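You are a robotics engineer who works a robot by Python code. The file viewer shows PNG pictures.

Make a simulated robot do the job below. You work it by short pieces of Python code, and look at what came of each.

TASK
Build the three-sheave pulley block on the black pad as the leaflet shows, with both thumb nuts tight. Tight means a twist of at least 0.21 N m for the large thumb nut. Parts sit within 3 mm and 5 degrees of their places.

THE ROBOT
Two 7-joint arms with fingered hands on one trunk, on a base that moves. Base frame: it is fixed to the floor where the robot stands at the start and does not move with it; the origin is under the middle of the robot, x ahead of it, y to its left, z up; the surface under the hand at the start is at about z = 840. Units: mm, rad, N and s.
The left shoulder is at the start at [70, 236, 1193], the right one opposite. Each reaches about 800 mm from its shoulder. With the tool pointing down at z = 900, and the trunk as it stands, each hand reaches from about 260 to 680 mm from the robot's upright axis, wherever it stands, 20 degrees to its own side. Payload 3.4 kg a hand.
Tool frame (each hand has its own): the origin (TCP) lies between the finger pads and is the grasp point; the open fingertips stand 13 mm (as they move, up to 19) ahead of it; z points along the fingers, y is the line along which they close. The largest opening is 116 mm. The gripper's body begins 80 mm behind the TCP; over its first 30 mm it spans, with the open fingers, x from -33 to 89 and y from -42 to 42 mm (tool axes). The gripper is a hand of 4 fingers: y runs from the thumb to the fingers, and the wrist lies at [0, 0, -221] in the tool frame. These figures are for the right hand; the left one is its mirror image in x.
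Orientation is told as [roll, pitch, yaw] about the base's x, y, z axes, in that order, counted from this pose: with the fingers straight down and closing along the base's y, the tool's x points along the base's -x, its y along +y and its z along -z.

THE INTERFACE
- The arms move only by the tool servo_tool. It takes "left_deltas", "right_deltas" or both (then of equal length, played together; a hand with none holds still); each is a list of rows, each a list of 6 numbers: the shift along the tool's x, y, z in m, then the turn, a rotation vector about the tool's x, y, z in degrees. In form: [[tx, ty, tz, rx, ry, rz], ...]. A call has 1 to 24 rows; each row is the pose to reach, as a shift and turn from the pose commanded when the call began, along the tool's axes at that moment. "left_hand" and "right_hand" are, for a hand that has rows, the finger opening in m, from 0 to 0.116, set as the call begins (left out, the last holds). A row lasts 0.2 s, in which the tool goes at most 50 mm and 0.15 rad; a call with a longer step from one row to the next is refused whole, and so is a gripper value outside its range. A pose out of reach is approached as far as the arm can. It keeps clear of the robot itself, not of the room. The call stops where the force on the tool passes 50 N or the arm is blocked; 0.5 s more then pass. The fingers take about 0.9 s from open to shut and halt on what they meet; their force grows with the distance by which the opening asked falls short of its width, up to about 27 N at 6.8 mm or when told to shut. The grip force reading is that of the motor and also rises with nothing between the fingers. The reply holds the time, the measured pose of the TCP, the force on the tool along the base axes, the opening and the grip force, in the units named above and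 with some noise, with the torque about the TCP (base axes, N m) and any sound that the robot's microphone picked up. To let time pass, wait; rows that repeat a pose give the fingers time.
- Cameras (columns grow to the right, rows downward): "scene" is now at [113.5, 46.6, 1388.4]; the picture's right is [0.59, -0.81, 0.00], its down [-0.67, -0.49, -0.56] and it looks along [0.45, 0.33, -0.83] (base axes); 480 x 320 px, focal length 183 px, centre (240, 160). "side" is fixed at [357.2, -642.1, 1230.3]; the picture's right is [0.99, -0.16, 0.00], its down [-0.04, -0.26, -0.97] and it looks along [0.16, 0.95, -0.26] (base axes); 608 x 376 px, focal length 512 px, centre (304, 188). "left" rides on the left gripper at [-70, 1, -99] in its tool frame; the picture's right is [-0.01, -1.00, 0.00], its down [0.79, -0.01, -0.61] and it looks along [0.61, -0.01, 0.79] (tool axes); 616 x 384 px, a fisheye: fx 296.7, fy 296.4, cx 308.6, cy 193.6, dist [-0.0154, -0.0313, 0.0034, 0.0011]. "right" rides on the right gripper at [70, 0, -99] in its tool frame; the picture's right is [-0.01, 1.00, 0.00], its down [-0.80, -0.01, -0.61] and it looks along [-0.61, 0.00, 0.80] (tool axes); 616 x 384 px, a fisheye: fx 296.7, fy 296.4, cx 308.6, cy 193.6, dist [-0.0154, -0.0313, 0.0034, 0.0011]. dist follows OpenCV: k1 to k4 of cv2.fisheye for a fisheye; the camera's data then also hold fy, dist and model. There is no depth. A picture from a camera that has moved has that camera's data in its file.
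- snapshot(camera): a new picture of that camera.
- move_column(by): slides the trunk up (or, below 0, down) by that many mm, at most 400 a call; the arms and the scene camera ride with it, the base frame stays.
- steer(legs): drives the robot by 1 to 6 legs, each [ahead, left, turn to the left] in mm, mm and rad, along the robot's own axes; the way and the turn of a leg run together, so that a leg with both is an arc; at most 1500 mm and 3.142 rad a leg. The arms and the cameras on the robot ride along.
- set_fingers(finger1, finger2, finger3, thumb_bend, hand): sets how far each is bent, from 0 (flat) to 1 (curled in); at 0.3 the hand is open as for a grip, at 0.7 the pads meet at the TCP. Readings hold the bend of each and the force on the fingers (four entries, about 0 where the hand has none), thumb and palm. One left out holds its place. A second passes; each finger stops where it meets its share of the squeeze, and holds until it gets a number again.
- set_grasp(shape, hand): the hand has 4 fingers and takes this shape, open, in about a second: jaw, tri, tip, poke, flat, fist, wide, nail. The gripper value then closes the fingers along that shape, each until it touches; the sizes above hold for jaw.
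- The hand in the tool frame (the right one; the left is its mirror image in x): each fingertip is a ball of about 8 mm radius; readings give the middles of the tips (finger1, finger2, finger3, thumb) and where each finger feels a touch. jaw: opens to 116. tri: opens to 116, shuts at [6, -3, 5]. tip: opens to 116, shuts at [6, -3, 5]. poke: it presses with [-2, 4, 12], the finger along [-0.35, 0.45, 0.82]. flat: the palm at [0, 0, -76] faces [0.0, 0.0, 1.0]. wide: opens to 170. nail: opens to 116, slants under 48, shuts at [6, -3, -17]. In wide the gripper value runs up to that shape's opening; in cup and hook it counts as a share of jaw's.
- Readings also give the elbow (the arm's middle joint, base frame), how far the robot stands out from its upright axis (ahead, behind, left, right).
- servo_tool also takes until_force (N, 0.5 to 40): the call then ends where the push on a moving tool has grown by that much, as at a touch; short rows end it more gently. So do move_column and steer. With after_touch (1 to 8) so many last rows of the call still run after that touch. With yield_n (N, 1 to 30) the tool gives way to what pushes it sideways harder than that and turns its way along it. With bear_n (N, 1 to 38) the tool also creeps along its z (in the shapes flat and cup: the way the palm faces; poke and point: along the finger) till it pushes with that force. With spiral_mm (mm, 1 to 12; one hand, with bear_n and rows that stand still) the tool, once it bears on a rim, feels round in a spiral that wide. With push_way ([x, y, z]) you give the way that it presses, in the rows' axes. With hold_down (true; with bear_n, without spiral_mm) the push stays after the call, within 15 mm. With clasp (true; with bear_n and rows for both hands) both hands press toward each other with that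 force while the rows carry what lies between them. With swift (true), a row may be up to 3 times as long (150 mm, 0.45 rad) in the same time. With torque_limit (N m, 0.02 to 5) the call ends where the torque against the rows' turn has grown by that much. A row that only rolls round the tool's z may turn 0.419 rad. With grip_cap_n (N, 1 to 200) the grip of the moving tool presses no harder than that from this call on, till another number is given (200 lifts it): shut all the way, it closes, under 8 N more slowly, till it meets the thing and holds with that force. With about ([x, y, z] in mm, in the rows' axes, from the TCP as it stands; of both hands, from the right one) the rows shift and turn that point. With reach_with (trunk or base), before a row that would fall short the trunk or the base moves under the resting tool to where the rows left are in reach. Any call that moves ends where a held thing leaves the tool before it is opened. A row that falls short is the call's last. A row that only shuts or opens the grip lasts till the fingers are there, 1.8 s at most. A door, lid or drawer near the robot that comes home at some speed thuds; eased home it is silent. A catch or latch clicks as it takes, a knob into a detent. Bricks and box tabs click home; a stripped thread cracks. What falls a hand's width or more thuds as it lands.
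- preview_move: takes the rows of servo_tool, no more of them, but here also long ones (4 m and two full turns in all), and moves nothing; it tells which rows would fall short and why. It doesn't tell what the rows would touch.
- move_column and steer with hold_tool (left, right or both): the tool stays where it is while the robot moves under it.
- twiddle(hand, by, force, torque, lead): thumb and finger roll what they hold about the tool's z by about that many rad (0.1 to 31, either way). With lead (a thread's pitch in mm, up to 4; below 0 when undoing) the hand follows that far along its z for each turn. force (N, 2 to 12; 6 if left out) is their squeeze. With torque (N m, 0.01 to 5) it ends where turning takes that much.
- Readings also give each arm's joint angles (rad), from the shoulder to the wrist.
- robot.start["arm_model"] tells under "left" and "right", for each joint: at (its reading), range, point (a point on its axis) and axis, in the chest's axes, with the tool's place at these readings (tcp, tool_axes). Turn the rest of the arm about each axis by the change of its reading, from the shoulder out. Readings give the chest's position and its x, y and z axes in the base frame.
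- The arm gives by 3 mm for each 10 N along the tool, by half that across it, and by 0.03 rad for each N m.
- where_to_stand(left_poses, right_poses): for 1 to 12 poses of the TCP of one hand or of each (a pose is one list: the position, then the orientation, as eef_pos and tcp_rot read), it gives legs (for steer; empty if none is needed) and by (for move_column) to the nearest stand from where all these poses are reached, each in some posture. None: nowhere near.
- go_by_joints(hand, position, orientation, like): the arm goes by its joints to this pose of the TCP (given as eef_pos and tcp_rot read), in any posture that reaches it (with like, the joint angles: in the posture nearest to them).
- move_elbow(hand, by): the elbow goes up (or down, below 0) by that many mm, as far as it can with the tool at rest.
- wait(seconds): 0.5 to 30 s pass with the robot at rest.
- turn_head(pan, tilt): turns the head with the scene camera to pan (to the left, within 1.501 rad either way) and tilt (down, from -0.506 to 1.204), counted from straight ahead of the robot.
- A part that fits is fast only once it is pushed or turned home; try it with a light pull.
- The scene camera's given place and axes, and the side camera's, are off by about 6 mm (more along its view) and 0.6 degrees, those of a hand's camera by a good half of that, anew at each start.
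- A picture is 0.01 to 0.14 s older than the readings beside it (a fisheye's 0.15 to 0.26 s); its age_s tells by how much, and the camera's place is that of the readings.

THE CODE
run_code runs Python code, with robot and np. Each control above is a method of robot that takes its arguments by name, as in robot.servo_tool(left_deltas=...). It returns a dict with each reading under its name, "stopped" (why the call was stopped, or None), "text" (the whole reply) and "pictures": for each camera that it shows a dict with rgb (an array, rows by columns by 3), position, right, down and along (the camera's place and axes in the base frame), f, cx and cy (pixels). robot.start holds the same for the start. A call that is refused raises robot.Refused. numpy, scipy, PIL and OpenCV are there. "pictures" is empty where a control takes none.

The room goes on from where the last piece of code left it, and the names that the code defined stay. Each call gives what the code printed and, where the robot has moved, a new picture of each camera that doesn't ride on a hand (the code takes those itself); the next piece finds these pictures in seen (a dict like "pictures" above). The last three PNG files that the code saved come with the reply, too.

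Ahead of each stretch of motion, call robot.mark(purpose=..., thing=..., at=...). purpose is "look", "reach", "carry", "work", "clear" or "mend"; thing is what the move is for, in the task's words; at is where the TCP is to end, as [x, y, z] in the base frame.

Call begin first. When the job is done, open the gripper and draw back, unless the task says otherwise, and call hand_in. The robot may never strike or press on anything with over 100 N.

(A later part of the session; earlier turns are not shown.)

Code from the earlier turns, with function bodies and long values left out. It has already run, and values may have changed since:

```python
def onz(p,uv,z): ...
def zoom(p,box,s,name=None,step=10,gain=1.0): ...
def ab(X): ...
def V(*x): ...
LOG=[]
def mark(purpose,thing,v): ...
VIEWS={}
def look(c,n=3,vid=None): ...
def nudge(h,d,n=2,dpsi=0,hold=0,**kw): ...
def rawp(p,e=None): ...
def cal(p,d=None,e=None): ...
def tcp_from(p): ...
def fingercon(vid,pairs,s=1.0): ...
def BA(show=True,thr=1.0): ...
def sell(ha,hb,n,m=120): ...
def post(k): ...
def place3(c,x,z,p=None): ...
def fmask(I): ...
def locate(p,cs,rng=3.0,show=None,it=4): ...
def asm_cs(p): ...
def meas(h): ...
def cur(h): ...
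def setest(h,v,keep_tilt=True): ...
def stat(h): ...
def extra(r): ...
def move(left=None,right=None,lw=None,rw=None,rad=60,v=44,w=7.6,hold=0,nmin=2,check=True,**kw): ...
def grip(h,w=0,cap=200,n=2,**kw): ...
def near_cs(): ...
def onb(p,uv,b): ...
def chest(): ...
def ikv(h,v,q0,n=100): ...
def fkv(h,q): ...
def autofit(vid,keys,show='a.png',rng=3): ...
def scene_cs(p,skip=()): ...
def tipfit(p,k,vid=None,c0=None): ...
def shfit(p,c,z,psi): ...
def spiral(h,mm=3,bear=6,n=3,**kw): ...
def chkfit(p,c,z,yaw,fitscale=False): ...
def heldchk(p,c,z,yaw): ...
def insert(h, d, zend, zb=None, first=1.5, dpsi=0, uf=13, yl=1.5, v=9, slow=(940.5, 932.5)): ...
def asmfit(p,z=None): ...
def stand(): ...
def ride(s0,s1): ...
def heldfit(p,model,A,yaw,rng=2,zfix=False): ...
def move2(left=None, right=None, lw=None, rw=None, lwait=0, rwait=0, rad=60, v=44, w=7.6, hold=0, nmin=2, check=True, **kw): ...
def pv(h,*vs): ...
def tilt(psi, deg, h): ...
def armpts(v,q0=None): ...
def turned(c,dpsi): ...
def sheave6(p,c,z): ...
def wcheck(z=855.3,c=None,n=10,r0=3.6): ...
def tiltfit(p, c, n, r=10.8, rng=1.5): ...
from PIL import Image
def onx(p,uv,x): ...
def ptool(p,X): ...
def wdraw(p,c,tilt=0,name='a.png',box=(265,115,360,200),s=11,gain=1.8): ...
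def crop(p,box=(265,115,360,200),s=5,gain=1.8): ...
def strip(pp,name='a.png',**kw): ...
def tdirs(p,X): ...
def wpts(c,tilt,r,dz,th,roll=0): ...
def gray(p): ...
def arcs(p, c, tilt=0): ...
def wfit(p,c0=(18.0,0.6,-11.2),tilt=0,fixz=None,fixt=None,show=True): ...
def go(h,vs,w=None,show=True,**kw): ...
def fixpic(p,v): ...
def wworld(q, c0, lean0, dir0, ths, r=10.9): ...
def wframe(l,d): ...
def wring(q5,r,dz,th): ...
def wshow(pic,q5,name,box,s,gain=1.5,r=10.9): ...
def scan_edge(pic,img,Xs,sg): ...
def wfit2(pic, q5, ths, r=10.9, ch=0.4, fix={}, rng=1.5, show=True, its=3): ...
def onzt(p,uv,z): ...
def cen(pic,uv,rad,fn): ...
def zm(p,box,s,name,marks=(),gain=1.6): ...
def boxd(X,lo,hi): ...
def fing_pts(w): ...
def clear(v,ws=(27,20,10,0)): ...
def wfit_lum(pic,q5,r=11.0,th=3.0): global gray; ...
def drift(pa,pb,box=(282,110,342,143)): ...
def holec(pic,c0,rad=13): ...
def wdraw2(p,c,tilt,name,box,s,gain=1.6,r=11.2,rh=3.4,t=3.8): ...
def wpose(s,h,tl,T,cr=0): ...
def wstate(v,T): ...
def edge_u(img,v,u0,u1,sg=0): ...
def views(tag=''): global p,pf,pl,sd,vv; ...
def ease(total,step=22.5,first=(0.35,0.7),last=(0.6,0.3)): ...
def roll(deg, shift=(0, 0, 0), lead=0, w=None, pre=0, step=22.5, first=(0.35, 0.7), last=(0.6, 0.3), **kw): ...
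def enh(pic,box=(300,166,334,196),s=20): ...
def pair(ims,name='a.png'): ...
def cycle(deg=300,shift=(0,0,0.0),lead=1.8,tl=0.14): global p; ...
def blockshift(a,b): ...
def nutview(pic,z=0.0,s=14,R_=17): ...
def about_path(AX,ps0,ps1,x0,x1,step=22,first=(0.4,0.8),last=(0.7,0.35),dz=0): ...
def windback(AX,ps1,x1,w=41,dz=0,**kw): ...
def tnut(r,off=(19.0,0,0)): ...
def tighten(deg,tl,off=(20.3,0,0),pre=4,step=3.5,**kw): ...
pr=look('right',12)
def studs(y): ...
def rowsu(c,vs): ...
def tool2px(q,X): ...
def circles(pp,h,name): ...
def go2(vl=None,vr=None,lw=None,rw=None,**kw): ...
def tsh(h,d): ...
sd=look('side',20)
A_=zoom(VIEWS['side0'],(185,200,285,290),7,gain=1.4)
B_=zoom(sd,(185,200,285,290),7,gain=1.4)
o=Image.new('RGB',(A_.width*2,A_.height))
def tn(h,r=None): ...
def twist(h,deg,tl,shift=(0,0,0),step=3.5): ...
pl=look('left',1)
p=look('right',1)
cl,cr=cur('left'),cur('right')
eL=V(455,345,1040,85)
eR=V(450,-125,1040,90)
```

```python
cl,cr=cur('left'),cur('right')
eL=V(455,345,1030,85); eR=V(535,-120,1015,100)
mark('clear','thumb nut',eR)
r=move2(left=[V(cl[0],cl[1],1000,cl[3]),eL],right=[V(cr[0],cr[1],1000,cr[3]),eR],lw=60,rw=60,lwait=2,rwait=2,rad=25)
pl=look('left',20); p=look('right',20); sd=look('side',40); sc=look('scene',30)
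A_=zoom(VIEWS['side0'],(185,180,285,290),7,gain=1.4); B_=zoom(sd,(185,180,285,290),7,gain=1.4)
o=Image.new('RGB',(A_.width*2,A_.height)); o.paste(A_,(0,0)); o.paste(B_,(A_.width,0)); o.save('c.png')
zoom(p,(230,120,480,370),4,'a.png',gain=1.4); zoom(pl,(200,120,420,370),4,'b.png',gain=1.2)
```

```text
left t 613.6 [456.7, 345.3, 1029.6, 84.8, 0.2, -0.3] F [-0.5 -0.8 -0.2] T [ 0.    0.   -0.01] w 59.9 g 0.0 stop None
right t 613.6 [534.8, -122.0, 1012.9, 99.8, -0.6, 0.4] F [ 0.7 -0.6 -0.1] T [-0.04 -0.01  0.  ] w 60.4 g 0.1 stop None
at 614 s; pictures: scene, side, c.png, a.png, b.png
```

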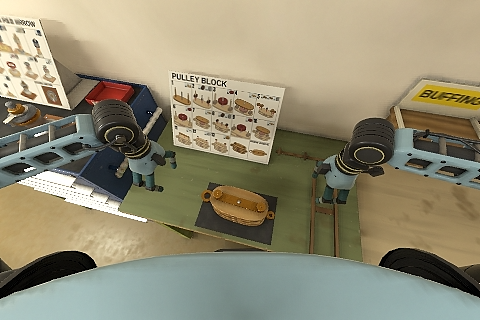

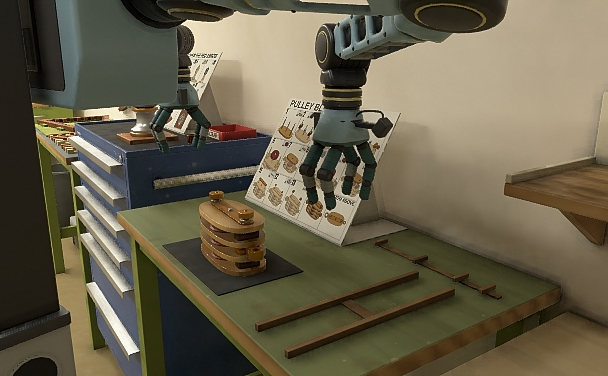

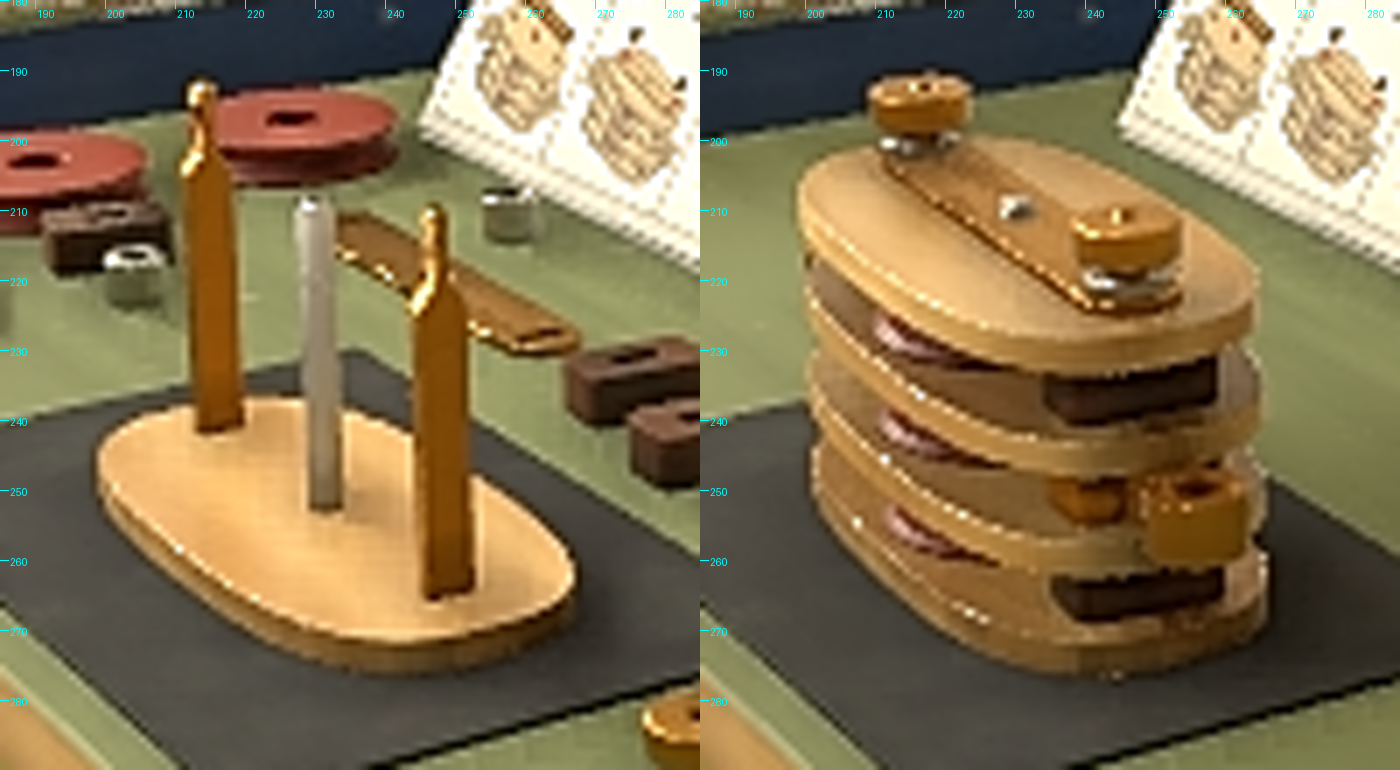

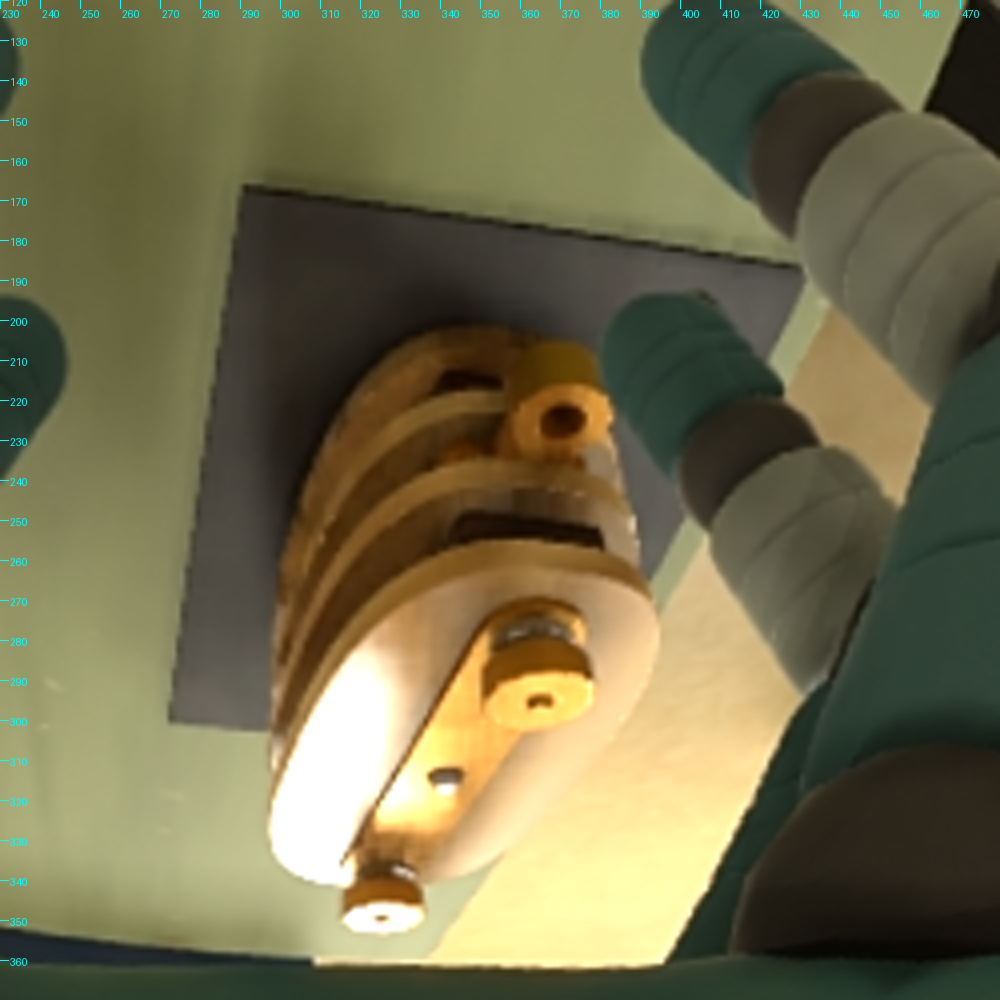

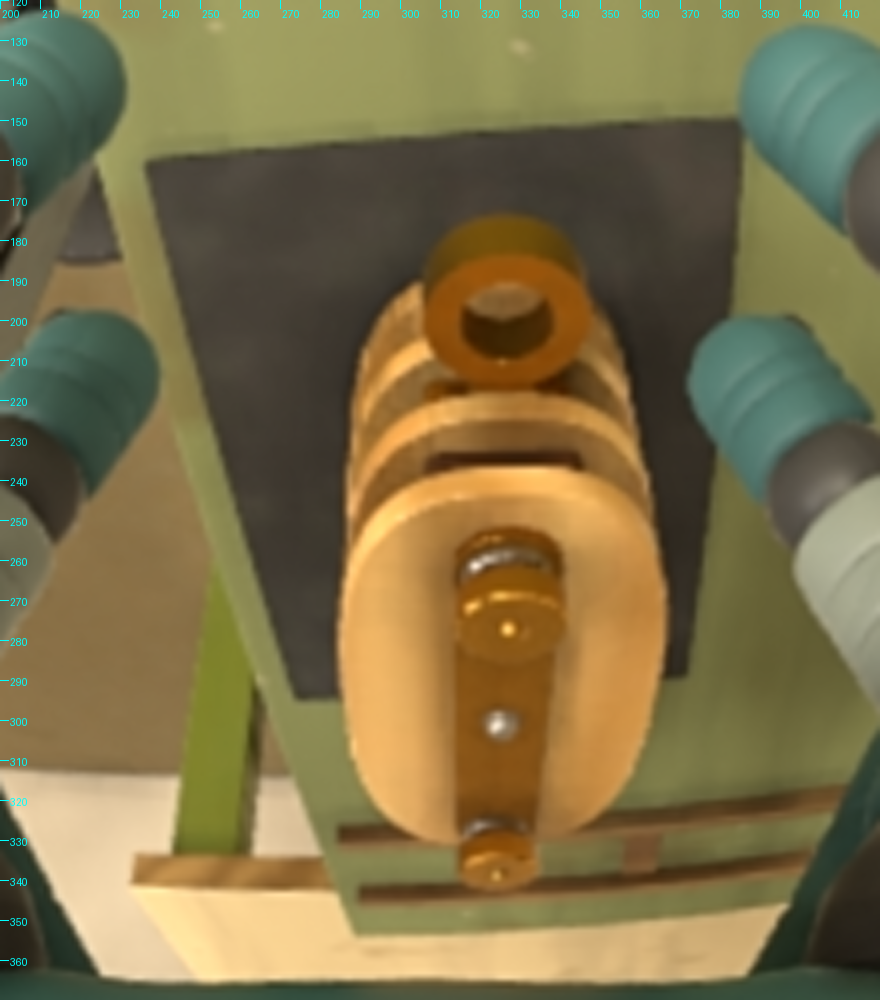

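```python
A_=zoom(VIEWS['side0'],(100,90,580,376),2,gain=1.3,step=0); B_=zoom(sd,(100,90,580,376),2,gain=1.3,step=0)
o=Image.new('RGB',(A_.width,A_.height*2)); o.paste(A_,(0,0)); o.paste(B_,(0,A_.height)); o.save('a.png')
zoom(pr,(0,0,200,384),3,gain=1.1,step=0).rotate(-90,expand=True).save('b.png')
zoom(sc,(190,170,290,250),10,'c.png',gain=1.2)
for nm,q,uv in (('L',cal(pl),(326.8,277.5)),('pin',cal(pl),(325,301.5)),('R',cal(p),(365,295.8))):
    print(nm,ab(onz(q,uv,943.1 if nm=='pin' else 956.5)).round(1))
print([ (l.get('clock'),l['text'][l['text'].find('sound'):][:80]) for l in LOG if 'sound' in l.get('text','')][-8:])
```

```text
L [461.7 186.4 956.5]
pin [458.  121.1 943.1]
R [456.5  38.8 956.5]
[]
at 614 s; pictures: a.png, b.png, c.png
```

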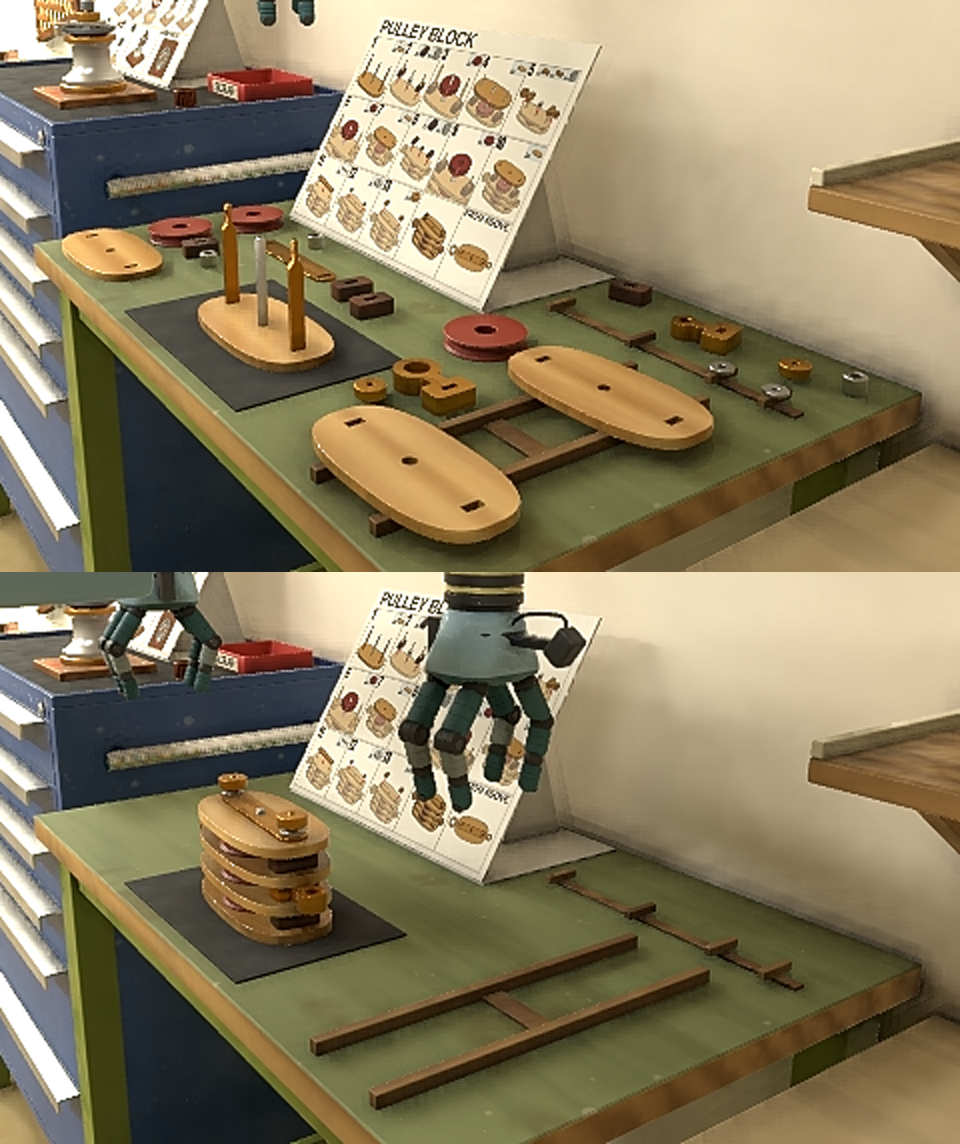

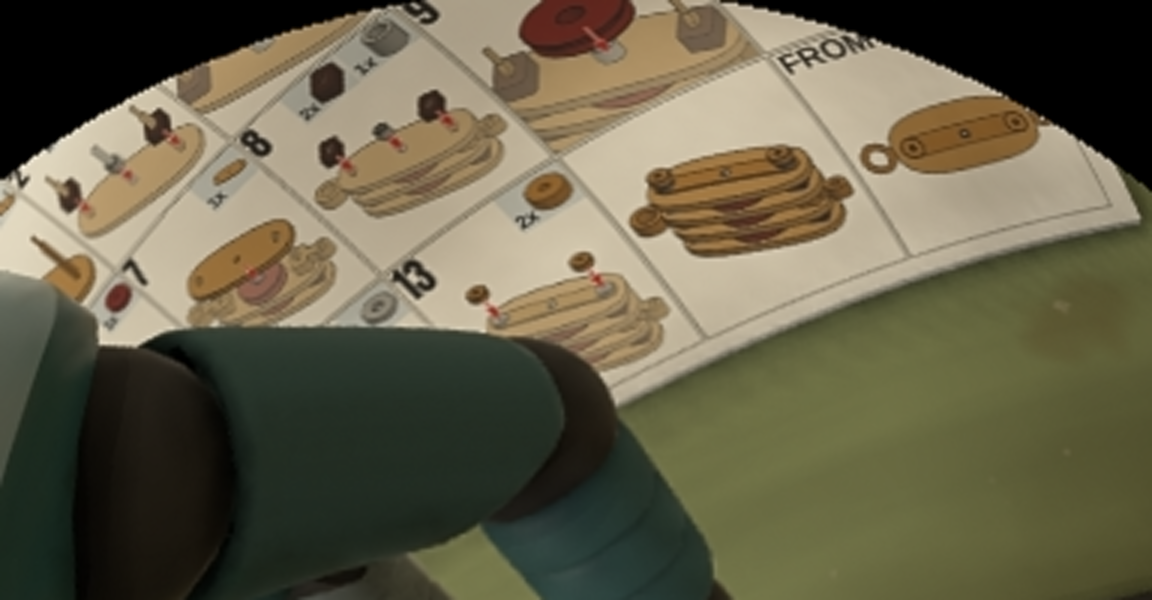

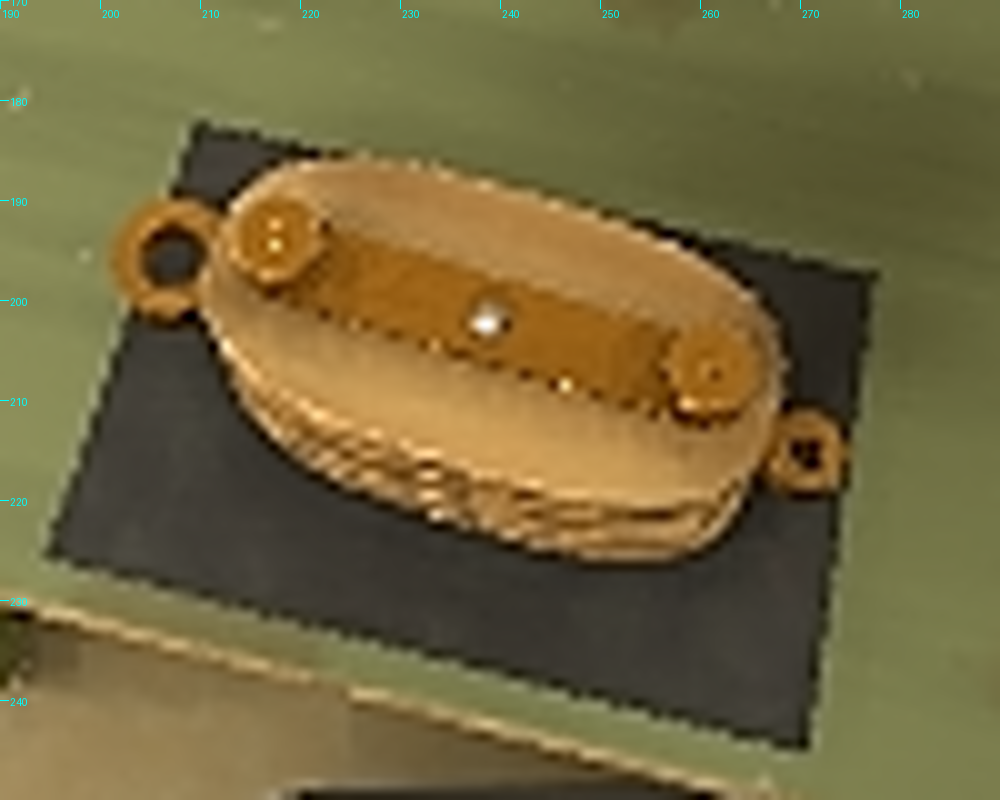

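Request:
hand_in()

```text
Handed in.
```

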